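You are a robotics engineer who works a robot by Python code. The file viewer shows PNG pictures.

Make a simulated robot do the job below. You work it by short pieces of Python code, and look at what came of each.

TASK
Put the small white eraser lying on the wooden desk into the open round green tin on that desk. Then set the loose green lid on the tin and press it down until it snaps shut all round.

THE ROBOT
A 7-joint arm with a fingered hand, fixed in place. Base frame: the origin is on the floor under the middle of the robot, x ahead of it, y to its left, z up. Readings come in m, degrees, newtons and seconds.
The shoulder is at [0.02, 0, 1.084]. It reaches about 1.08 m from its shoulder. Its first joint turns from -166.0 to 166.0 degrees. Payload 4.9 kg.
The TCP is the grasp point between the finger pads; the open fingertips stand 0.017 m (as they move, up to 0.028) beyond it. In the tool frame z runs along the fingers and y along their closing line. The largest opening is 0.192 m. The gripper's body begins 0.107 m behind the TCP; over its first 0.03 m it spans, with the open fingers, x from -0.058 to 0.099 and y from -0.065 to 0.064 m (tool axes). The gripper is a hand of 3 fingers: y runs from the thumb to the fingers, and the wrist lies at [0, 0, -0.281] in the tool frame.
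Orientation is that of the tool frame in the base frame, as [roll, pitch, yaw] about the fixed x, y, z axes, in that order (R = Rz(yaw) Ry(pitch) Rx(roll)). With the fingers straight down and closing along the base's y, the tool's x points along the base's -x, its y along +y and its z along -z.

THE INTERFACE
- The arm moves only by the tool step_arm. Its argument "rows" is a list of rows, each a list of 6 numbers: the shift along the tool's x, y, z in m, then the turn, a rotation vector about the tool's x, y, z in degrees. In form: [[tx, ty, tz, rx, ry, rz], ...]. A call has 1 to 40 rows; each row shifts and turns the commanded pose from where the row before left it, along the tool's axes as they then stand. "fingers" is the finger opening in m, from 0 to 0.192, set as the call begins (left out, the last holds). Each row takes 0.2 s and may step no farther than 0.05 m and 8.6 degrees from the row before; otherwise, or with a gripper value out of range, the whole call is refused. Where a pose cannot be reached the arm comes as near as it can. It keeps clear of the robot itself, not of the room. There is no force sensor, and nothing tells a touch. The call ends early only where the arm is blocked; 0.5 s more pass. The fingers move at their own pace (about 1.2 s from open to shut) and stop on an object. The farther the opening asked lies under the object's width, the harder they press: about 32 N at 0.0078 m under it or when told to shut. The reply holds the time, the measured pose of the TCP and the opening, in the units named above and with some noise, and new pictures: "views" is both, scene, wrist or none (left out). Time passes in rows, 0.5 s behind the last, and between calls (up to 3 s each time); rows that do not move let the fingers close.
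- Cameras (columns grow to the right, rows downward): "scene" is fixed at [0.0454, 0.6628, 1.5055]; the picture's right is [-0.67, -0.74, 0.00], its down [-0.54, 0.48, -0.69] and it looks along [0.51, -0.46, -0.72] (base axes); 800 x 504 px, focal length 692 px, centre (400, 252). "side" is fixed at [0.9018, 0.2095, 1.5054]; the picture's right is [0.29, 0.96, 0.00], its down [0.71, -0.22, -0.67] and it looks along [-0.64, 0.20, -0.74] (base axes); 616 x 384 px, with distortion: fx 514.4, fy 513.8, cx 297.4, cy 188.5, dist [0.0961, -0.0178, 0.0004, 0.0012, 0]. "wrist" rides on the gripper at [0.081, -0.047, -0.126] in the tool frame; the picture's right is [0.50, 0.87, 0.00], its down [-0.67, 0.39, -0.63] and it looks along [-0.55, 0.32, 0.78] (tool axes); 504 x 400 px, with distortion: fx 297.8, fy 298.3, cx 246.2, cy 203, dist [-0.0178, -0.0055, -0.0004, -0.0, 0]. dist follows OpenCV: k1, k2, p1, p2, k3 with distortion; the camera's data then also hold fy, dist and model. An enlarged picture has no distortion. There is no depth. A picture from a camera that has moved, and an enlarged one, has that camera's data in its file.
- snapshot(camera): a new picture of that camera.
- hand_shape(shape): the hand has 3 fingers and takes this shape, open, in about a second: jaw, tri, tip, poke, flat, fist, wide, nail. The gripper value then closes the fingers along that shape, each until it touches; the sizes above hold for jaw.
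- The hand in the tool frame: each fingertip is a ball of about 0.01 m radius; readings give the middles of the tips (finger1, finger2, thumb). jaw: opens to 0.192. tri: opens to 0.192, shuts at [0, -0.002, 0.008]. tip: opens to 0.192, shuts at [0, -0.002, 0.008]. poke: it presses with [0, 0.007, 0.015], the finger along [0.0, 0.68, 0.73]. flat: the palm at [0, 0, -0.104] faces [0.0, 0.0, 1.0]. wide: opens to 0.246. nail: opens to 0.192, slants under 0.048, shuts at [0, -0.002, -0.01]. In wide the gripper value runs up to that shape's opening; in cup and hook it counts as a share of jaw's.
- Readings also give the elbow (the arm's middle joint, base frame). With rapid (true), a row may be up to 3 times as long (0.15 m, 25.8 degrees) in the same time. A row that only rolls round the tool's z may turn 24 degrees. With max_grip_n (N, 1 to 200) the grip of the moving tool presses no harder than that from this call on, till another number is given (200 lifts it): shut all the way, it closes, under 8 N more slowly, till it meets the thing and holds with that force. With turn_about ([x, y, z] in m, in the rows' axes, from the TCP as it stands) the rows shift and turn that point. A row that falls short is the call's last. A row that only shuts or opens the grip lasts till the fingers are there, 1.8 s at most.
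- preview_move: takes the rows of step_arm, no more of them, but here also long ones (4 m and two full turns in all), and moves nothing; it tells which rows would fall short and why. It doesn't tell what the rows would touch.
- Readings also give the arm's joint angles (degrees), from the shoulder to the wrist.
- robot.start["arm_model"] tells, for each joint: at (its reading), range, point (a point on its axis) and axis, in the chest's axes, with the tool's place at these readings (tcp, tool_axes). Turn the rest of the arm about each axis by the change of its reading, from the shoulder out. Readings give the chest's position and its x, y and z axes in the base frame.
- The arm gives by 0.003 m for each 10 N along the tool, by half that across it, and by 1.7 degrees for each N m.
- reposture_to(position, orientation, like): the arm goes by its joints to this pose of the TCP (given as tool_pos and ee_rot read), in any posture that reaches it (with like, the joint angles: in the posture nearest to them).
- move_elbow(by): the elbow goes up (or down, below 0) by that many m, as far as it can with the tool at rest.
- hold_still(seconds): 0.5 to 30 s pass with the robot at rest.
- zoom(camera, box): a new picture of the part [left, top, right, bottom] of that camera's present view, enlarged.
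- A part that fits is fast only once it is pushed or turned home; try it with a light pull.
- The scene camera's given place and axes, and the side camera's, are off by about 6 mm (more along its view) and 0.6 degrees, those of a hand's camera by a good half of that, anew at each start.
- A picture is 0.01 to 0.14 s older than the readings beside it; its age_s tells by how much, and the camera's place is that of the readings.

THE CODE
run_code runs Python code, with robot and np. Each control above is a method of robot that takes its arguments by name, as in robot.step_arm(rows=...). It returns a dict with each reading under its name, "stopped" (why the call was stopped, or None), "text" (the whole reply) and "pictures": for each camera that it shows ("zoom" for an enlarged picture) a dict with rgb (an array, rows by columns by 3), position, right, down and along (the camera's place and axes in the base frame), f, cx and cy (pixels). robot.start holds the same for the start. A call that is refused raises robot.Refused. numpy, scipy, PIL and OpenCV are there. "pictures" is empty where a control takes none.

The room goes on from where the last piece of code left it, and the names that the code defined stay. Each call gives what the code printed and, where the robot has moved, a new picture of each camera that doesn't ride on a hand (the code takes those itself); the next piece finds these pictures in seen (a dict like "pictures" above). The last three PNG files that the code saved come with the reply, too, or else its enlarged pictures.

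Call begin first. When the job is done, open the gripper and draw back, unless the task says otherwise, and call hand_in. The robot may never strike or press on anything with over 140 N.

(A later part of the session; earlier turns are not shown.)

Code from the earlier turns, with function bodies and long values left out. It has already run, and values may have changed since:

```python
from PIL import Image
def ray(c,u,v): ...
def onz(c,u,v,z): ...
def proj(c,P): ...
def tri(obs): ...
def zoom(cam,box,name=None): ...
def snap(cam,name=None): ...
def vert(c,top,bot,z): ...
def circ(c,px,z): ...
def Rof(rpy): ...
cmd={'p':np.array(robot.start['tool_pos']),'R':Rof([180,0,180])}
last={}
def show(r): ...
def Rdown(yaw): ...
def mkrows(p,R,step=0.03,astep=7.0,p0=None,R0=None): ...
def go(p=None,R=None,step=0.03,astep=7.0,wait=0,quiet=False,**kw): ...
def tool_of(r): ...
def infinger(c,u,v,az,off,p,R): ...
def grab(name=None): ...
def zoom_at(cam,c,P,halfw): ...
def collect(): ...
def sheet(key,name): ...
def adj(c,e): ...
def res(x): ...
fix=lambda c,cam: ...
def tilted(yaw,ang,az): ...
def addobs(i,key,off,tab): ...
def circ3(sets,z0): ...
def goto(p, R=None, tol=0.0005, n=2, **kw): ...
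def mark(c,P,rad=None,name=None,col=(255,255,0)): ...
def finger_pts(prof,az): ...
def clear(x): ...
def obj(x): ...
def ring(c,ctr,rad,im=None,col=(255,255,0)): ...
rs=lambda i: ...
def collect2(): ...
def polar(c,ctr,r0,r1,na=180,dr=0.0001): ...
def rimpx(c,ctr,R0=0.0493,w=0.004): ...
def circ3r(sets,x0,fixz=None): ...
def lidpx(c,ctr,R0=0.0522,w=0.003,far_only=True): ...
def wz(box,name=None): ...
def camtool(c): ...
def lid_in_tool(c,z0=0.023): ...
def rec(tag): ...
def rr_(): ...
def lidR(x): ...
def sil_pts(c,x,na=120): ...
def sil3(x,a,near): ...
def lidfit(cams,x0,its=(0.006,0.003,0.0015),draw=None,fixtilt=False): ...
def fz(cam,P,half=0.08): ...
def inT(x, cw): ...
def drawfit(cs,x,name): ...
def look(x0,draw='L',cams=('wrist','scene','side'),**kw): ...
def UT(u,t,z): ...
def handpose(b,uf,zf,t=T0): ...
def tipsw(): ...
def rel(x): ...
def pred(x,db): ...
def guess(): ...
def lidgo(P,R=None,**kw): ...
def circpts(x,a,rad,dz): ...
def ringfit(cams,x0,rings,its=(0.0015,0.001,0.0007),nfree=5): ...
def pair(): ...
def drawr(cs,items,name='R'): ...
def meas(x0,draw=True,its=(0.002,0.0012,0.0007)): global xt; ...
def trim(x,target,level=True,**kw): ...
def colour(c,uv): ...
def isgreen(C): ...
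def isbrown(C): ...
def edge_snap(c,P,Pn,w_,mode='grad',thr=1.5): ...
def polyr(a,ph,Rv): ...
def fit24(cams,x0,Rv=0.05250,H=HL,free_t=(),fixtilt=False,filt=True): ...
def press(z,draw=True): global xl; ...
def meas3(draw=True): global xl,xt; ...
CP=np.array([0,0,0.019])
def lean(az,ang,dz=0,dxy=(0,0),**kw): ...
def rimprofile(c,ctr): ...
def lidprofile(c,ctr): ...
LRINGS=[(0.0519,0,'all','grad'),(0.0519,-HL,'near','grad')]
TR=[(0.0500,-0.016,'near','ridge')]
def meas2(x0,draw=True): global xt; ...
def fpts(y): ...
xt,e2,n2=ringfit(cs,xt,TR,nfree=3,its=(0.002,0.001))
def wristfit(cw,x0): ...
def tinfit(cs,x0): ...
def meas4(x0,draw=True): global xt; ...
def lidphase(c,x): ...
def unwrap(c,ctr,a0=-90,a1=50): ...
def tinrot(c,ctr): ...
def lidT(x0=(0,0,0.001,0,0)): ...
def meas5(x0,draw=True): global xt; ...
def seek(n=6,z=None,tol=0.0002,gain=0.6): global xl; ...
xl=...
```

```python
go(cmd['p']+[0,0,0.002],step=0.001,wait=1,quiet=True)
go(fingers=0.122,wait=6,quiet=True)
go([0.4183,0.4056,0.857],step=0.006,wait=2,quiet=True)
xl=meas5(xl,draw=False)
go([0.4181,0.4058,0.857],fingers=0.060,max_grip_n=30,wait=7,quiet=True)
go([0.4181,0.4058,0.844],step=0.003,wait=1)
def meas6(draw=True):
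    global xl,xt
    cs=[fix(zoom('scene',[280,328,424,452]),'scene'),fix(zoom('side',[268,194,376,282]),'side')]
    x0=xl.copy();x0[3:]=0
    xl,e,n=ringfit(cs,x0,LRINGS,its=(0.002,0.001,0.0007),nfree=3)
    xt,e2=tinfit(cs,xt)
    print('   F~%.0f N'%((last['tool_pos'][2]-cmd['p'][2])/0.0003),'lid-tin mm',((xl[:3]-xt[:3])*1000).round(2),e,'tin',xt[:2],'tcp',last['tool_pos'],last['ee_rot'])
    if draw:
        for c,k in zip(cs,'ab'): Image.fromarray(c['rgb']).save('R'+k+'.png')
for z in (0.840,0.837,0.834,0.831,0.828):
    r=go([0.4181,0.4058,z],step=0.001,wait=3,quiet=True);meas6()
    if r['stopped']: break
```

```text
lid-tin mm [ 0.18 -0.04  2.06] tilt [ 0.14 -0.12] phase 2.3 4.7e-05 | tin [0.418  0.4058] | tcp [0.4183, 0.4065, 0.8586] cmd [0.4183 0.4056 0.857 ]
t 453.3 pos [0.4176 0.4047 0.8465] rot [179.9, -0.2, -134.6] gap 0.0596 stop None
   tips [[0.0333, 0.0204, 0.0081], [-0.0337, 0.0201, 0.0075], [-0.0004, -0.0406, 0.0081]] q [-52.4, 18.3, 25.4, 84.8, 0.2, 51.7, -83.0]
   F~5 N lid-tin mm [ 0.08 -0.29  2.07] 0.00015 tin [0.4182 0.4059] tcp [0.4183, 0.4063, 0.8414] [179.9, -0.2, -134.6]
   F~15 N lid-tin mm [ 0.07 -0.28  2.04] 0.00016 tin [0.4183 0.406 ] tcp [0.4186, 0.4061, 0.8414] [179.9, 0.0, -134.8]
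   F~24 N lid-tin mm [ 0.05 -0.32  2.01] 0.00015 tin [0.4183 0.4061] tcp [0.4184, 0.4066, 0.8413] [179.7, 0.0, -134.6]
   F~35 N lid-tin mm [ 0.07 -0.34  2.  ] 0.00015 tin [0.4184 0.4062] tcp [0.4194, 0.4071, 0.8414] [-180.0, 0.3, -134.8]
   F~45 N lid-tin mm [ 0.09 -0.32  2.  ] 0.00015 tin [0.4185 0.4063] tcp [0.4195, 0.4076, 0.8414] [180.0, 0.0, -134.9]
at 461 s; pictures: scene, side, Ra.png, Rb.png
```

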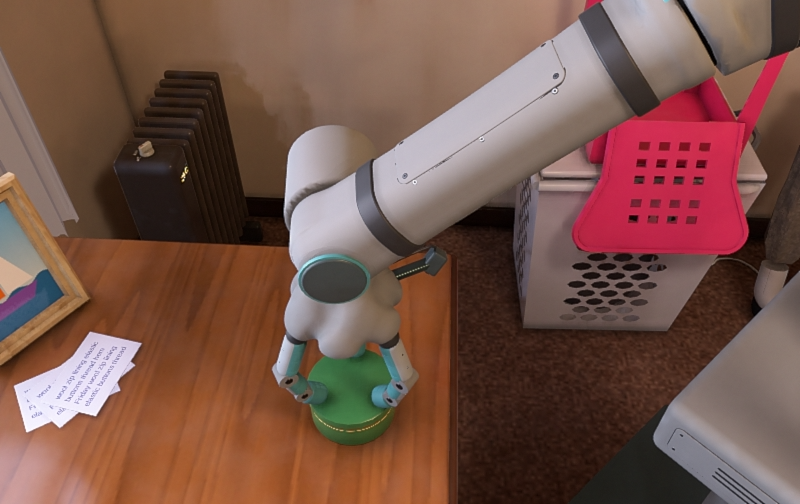

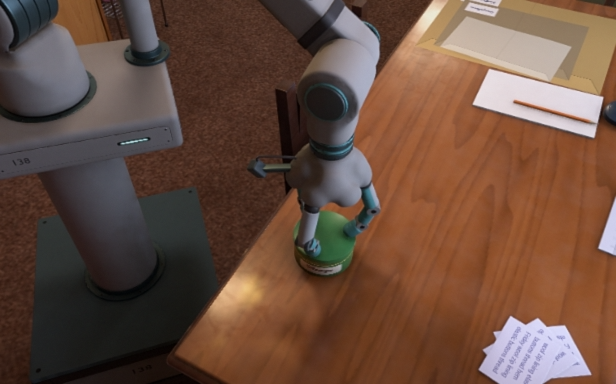

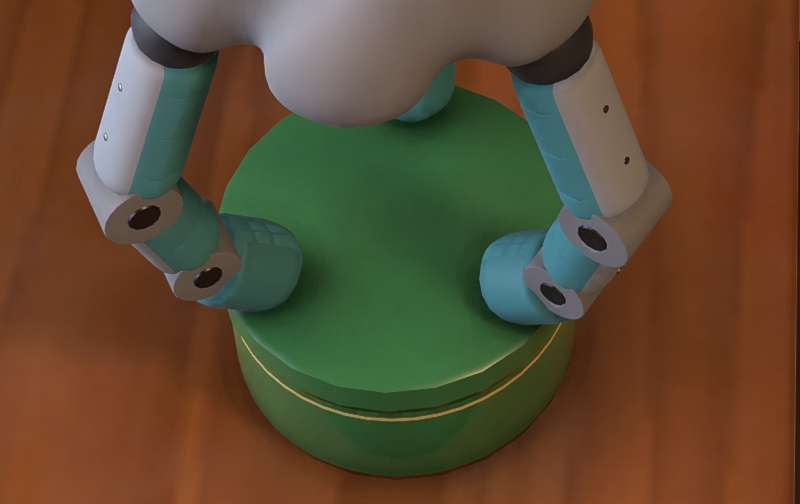

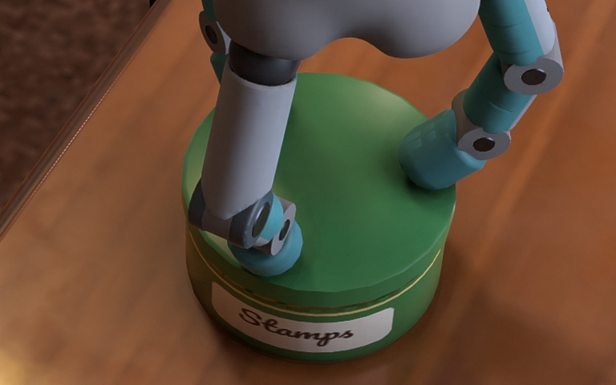

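```python
RB=cmd['R'];PB=cmd['p']+RB.apply(CP)
for az in (-45,15,75,135,195,255):
    r=lean(az,2.2,dz=-0.002);meas6(False)
    if r['stopped']: break
lean(0,0,dz=-0.003);meas6(False)
p=np.array(last['tool_pos'])
go([p[0],p[1],0.838],RB,step=0.002,wait=1,quiet=True)
go([p[0],p[1],0.845],RB,step=0.0015,quiet=True)
go([xt[0],xt[1],0.862],RB,step=0.005,wait=1,quiet=True)
go(fingers=0.122,wait=6)
xl=meas5(xl)
```

```text
az -45 ang 2.2 F~54 N [179.0, 0.0, -135.0] [0.008  0.008  0.0076] None
   F~54 N lid-tin mm [ 0.11 -0.27  2.03] 0.00015 tin [0.4187 0.4064] tcp [0.422, 0.4052, 0.8421] [179.0, 0.0, -135.0]
az 15 ang 2.2 F~50 N [-179.9, -0.9, -134.9] [0.0084 0.007  0.0079] None
   F~50 N lid-tin mm [ 0.08 -0.36  2.05] 0.00015 tin [0.4203 0.4064] tcp [0.4228, 0.4099, 0.8411] [-179.9, -0.9, -134.9]
az 75 ang 2.2 F~49 N [-179.2, -0.7, -134.8] [0.0068 0.0065 0.0079] None
   F~49 N lid-tin mm [ 0.06 -0.34  1.98] 0.00015 tin [0.4202 0.4065] tcp [0.4218, 0.4093, 0.8408] [-179.2, -0.7, -134.8]
az 135 ang 2.2 F~55 N [-178.9, 0.6, -134.8] [0.0072 0.0074 0.0074] None
   F~55 N lid-tin mm [ 0.04 -0.32  1.99] 0.00015 tin [0.4202 0.4067] tcp [0.421, 0.4084, 0.8424] [-178.9, 0.6, -134.8]
az 195 ang 2.2 F~54 N [-179.8, 2.0, -134.9] [0.0067 0.0083 0.0074] None
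   F~54 N lid-tin mm [ 0.07 -0.31  1.98] 0.00015 tin [0.4202 0.407 ] tcp [0.4206, 0.4085, 0.8422] [-179.8, 2.0, -134.9]
az 255 ang 2.2 F~55 N [179.0, 1.6, -135.0] [0.0079 0.0075 0.0074] None
   F~55 N lid-tin mm [ 0.07 -0.27  2.01] 0.00017 tin [0.42   0.4069] tcp [0.4214, 0.4073, 0.8424] [179.0, 1.6, -135.0]
az 0 ang 0 F~37 N [-179.5, 0.1, -134.7] [0.0023 0.0023 0.0023] None
   F~37 N lid-tin mm [-2.34 -0.53  1.41] 0.0002 tin [0.4207 0.4079] tcp [0.4219, 0.4069, 0.8361] [-179.5, 0.1, -134.7]
t 483.3 pos [0.419  0.4084 0.8648] rot [180.0, 0.2, -134.7] gap 0.1215 stop None
   tips [[0.061, 0.0347, 0.0075], [-0.0609, 0.0355, 0.0082], [0.0002, -0.0711, 0.0075]] q [-52.4, 17.4, 24.7, 84.4, 0.0, 53.4, -82.8]
lid-tin mm [-0.74  2.06 -1.31] tilt [2.24 1.27] phase 5.8 7.9e-05 | tin [0.421  0.4049] | tcp [0.419, 0.4084, 0.8648] cmd [0.4207 0.4079 0.862 ]
at 483 s; pictures: scene, side, Ra.png, Rb.png, Rc.png
```

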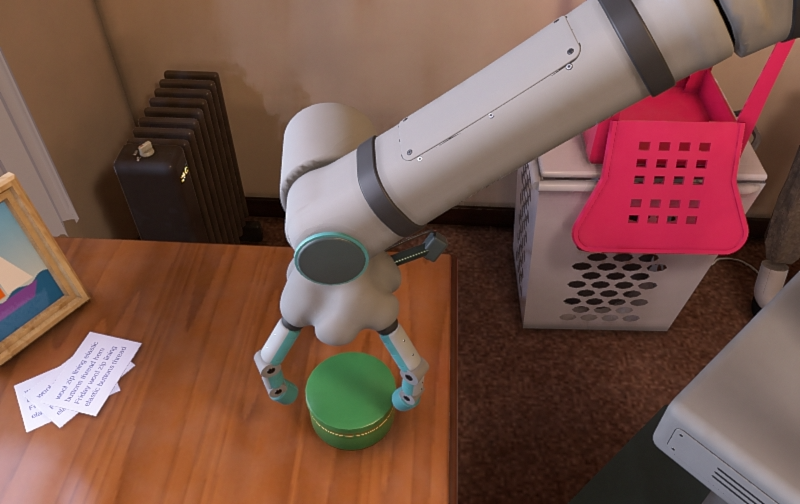

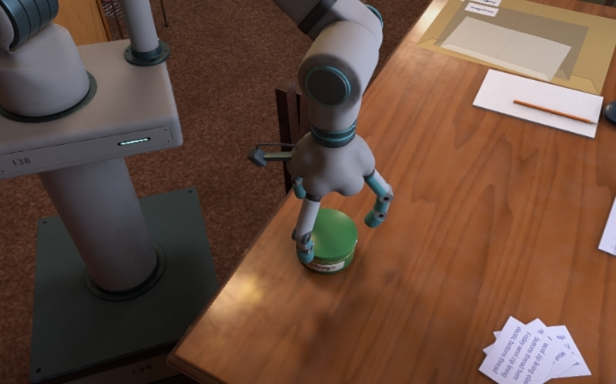

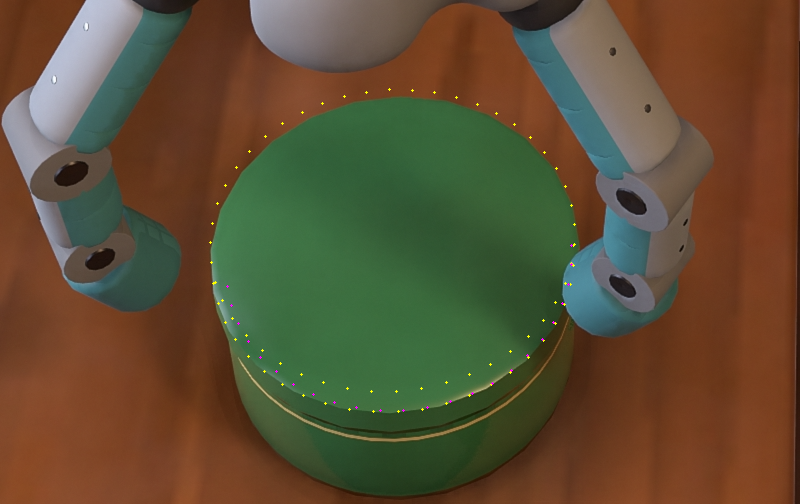

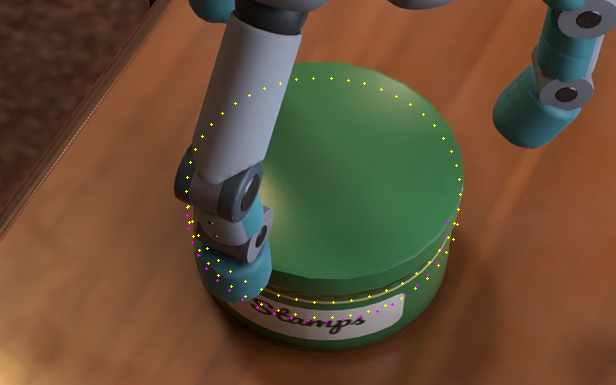

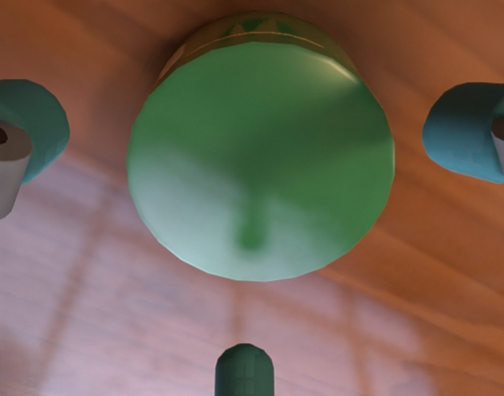

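```python
xt=np.array([0.4152,0.4110,0.8195,0,0]);xl=np.array([0.4152,0.4110,0.8215,0,0])
xl=meas5(xl,draw=False);xl=meas5(xl)
cd=fix(zoom('side',[272,200,376,282]),'side');print('tin turned',tinrot(cd,xt)[:2])
```

```text
lid-tin mm [ 0.19 -0.03  2.05] tilt [ 0.11 -0.11] phase 4.5 4.7e-05 | tin [0.4142 0.4108] | tcp [0.419, 0.4084, 0.8648] cmd [0.4207 0.4079 0.862 ]
lid-tin mm [ 0.18 -0.02  2.07] tilt [ 0.11 -0.1 ] phase 4.5 4.7e-05 | tin [0.4142 0.4108] | tcp [0.419, 0.4084, 0.8648] cmd [0.4207 0.4079 0.862 ]
tin turned (1.2, 0.99)
at 483 s; pictures: Ra.png, Rb.png, Rc.png
```

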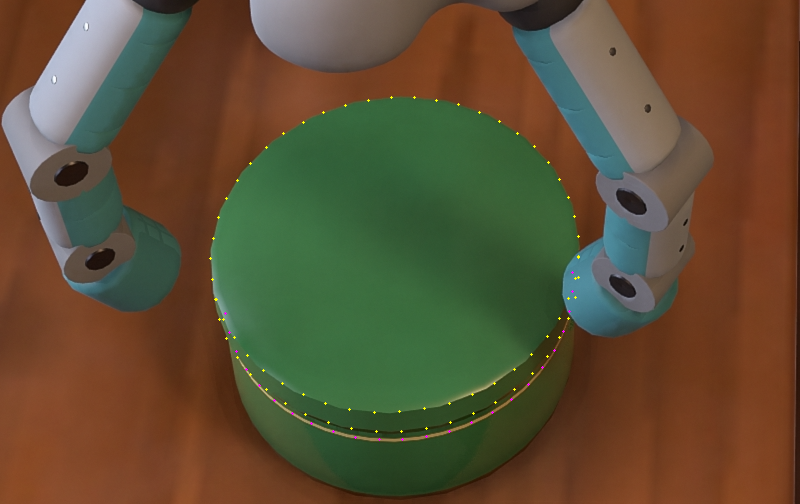

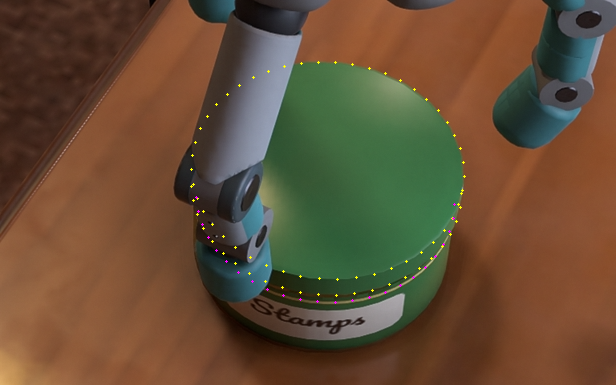

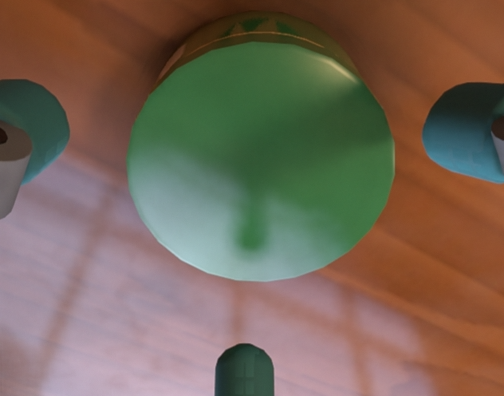

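```python
go([xt[0],xt[1],0.850],Rdown(45.4),step=0.004,wait=1,quiet=True)
go([xt[0],xt[1],0.8215],step=0.003,wait=2,quiet=True)
L=lidT();print(L)
go(cmd['p']+cmd['R'].apply(L[0]-np.array([0,0,0.0003]))*0.8,step=0.001,wait=3,fingers=0.110,quiet=True)
L=lidT();print(L)
assert abs(L[0][2])<0.002
go(fingers=0.104,max_grip_n=4,wait=5,quiet=True)
go(fingers=0.095,max_grip_n=7,wait=8)
L=lidT();print(L)
xl=meas5(xl,draw=False);z0=cmd['p'][2]
go(cmd['p']+[0,0,0.0045],step=0.001,wait=3)
cs=[fix(zoom('scene',[280,332,424,456]),'scene'),fix(zoom('side',[272,192,380,280]),'side')]
x_=xl.copy();x_[2]+=0.0035
xa,e,n=ringfit(cs,x_,LRINGS,its=(0.003,0.0015,0.0007),nfree=3)
xb,e2,n2=ringfit(cs,[xa[0],xa[1],xa[2]-0.002,0,0],TR,its=(0.0015,0.001),nfree=3)
print('lid top',xa[:3],e,'tin rim',xb[:3],e2,n2,lidT())
drawr(cs,[(xa,LRINGS,(255,255,0)),(xb,TR,(255,0,255))])
```

```text
(array([ 0.0004, -0.0004,  0.002 ]), array([ 0.16, -0.03]), 4.0, 4.7e-05)
(array([0.0007, 0.0012, 0.0011]), array([ 0.33, -0.07]), 4.1, 6.6e-05)
t 492.3 pos [0.4157 0.412  0.8241] rot [180.0, 0.2, -134.7] gap 0.1007 stop None
   tips [[0.0524, 0.0294, 0.008], [-0.0515, 0.0302, 0.0078], [0.0009, -0.06, 0.0076]] q [-53.0, 20.0, 26.5, 84.3, 0.1, 49.0, -82.3]
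(array([0.0007, 0.0011, 0.0011]), array([0.21, 0.  ]), 4.1, 4.7e-05)
lid-tin mm [ 0.23 -0.31  2.02] tilt [-0.15 -0.28] phase 4.3 8e-05 | tin [0.4137 0.4111] | tcp [0.4157, 0.412, 0.8241] cmd [0.4142 0.4103 0.8201]
t 494.0 pos [0.4148 0.411  0.8274] rot [-179.9, 0.2, -134.7] gap 0.1012 stop None
   tips [[0.0518, 0.0294, 0.0068], [-0.052, 0.0301, 0.0065], [0.0011, -0.061, 0.0067]] q [-53.0, 19.6, 26.4, 84.5, 0.0, 49.3, -82.3]
lid top [0.4137 0.4099 0.825 ] 0.00015 tin rim [0.4135 0.4101 0.8227] 5e-05 [49, 48] (array([0.0007, 0.0007, 0.0009]), array([-0.06, -0.02]), 4.2, 4.6e-05)
at 494 s; pictures: scene, side, Ra.png, Rb.png
```

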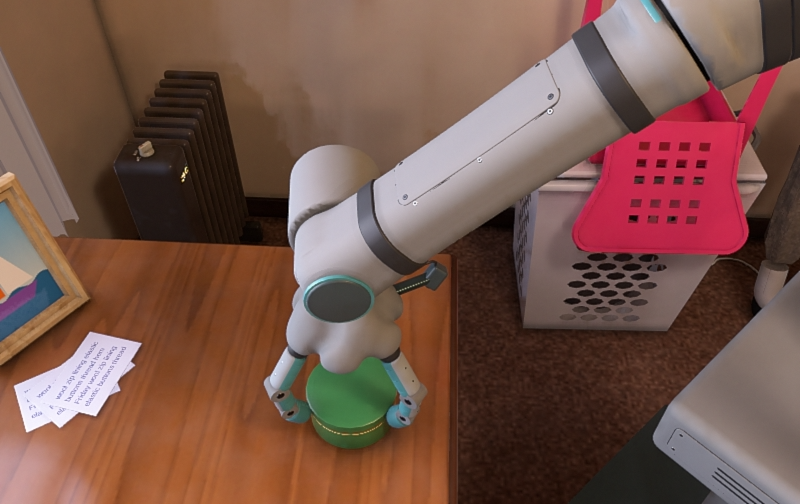

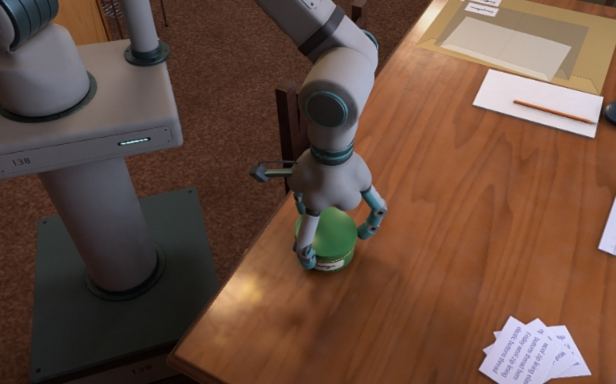

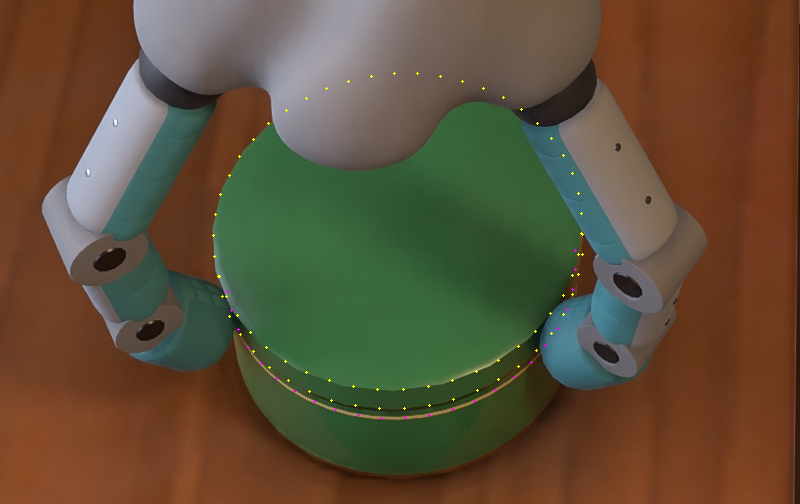

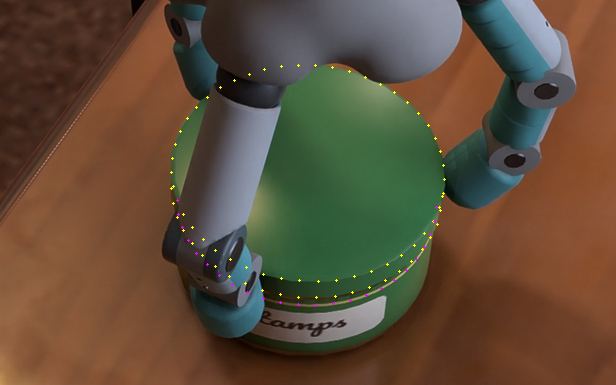

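```python
go(cmd['p']+[0.4179-xb[0],0.3992-xb[1],0],step=0.002,wait=1,quiet=True)
go([cmd['p'][0],cmd['p'][1],z0-0.0008],step=0.001,wait=3)
go(fingers=0.125,wait=6,quiet=True)
go(cmd['p']+[0,0,0.05],step=0.008,wait=2,quiet=True)
xt=np.array([0.4179,0.3992,0.8195,0,0]);xl=np.array([0.418,0.3992,0.8215,0,0])
xl=meas5(xl,draw=False)
go([0.43,0.33,0.98],Rdown(30),step=0.025,fingers=0.192,max_grip_n=200,quiet=True)
go([0.44,0.222,1.10],Rdown(0),step=0.03,wait=3)
robot.hold_still(seconds=3)
cs=[fix(zoom('scene',[285,335,429,450],'a'),'scene'),fix(zoom('side',[268,200,374,285],'b'),'side')]
x,e,n,_=fit24(cs,xl,Rv=0.05222);xt,_=tinfit(cs,xt)
print('lid-tin mm',((x[:3]-xt[:3])*1000).round(2),'tilt',np.degrees(x[3:]).round(2),'tin',xt[:2],'turned',tinrot(cs[1],xt)[:2])
now=snap('scene')['rgb'].astype(float);d=np.abs(now-robot.start['pictures']['scene']['rgb']).max(2)
now2=snap('side')['rgb'].astype(float);d2=np.abs(now2-robot.start['pictures']['side']['rgb']).max(2)
Image.fromarray(np.hstack([np.clip(d*3,0,255),np.pad(np.clip(d2*3,0,255),((0,120),(0,0)))]).astype(np.uint8)).save('c.png')
```

```text
t 497.4 pos [0.4181 0.3998 0.8227] rot [-179.9, 0.2, -134.7] gap 0.1012 stop None
   tips [[0.0518, 0.0294, 0.0068], [-0.052, 0.0301, 0.0065], [0.0005, -0.0588, 0.0066]] q [-52.0, 19.0, 26.9, 85.4, 0.0, 48.5, -83.2]
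lid-tin mm [0.17 0.02 2.12] tilt [ 0.11 -0.11] phase 4.6 4.9e-05 | tin [0.4171 0.399 ] | tcp [0.4192, 0.3988, 0.8716] cmd [0.4186 0.3994 0.8693]
t 505.3 pos [0.4382 0.2215 1.1005] rot [-179.7, 0.0, 179.7] gap 0.192 stop None
   tips [[0.091, 0.053, 0.0073], [-0.0925, 0.0532, 0.0081], [0.0002, -0.1048, 0.0078]] q [-36.2, -6.4, 15.7, 93.2, -0.1, 77.5, -53.5]
lid-tin mm [ 0.16 -0.02  2.11] tilt [ 0.03 -0.03] tin [0.4171 0.399 ] turned (1.4, 1.0)
at 508 s; pictures: scene, side, a.png, b.png, c.png
```

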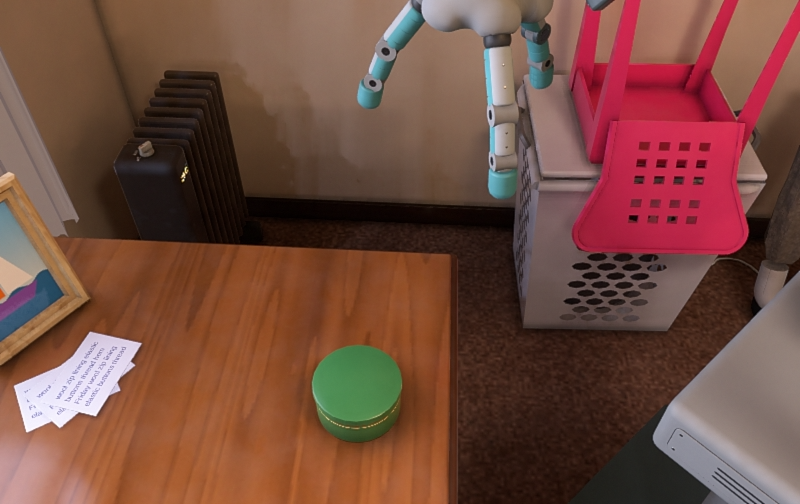

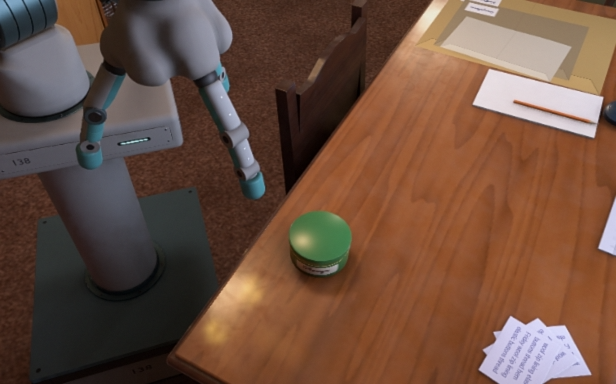

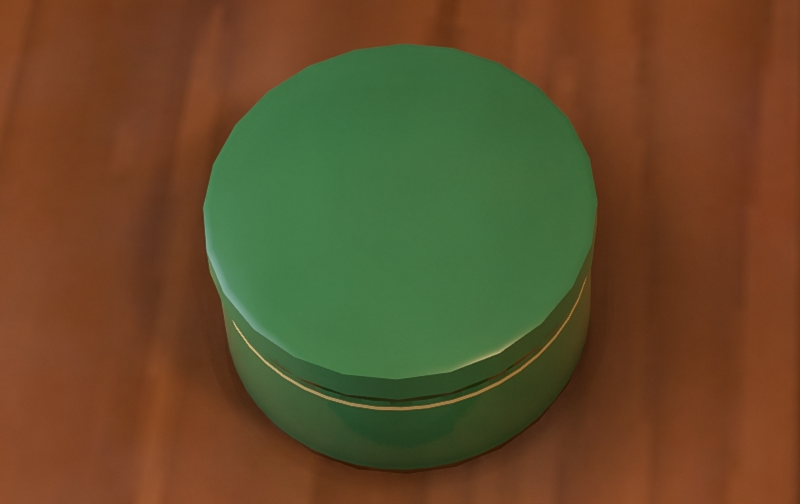

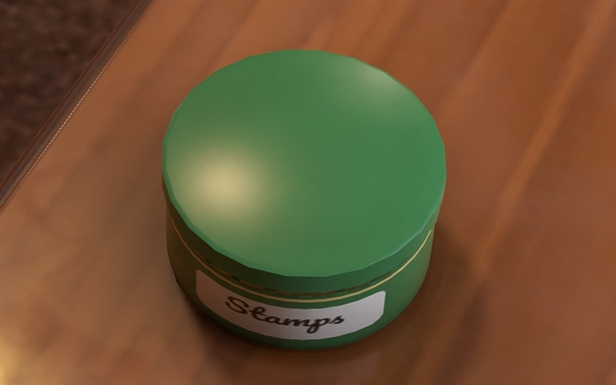

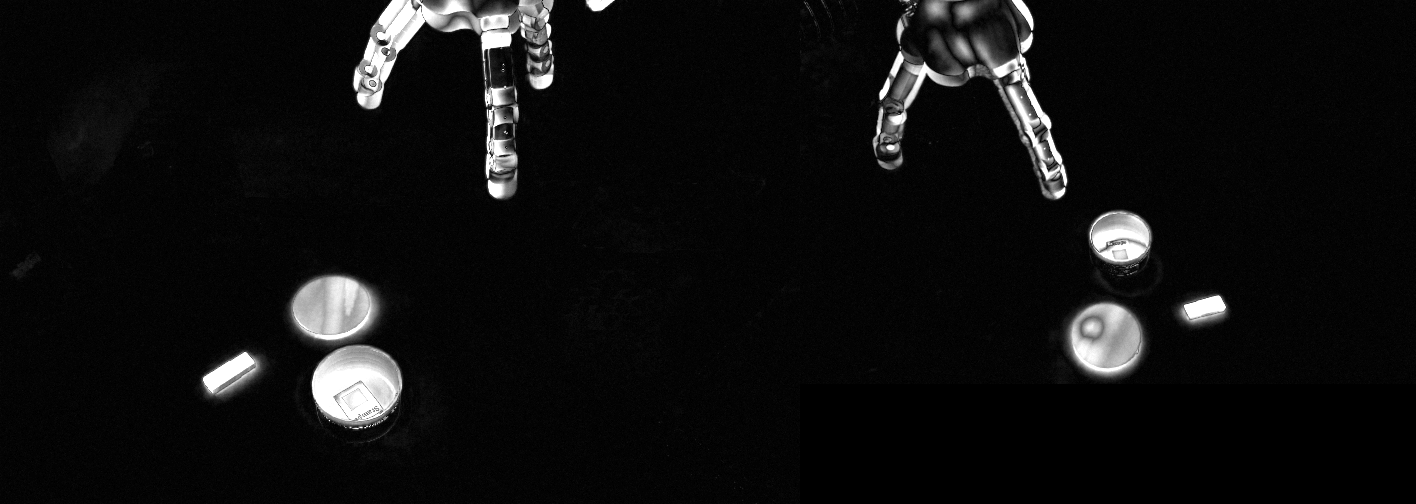

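Request:
hand_in()

```text
Handed in.
```

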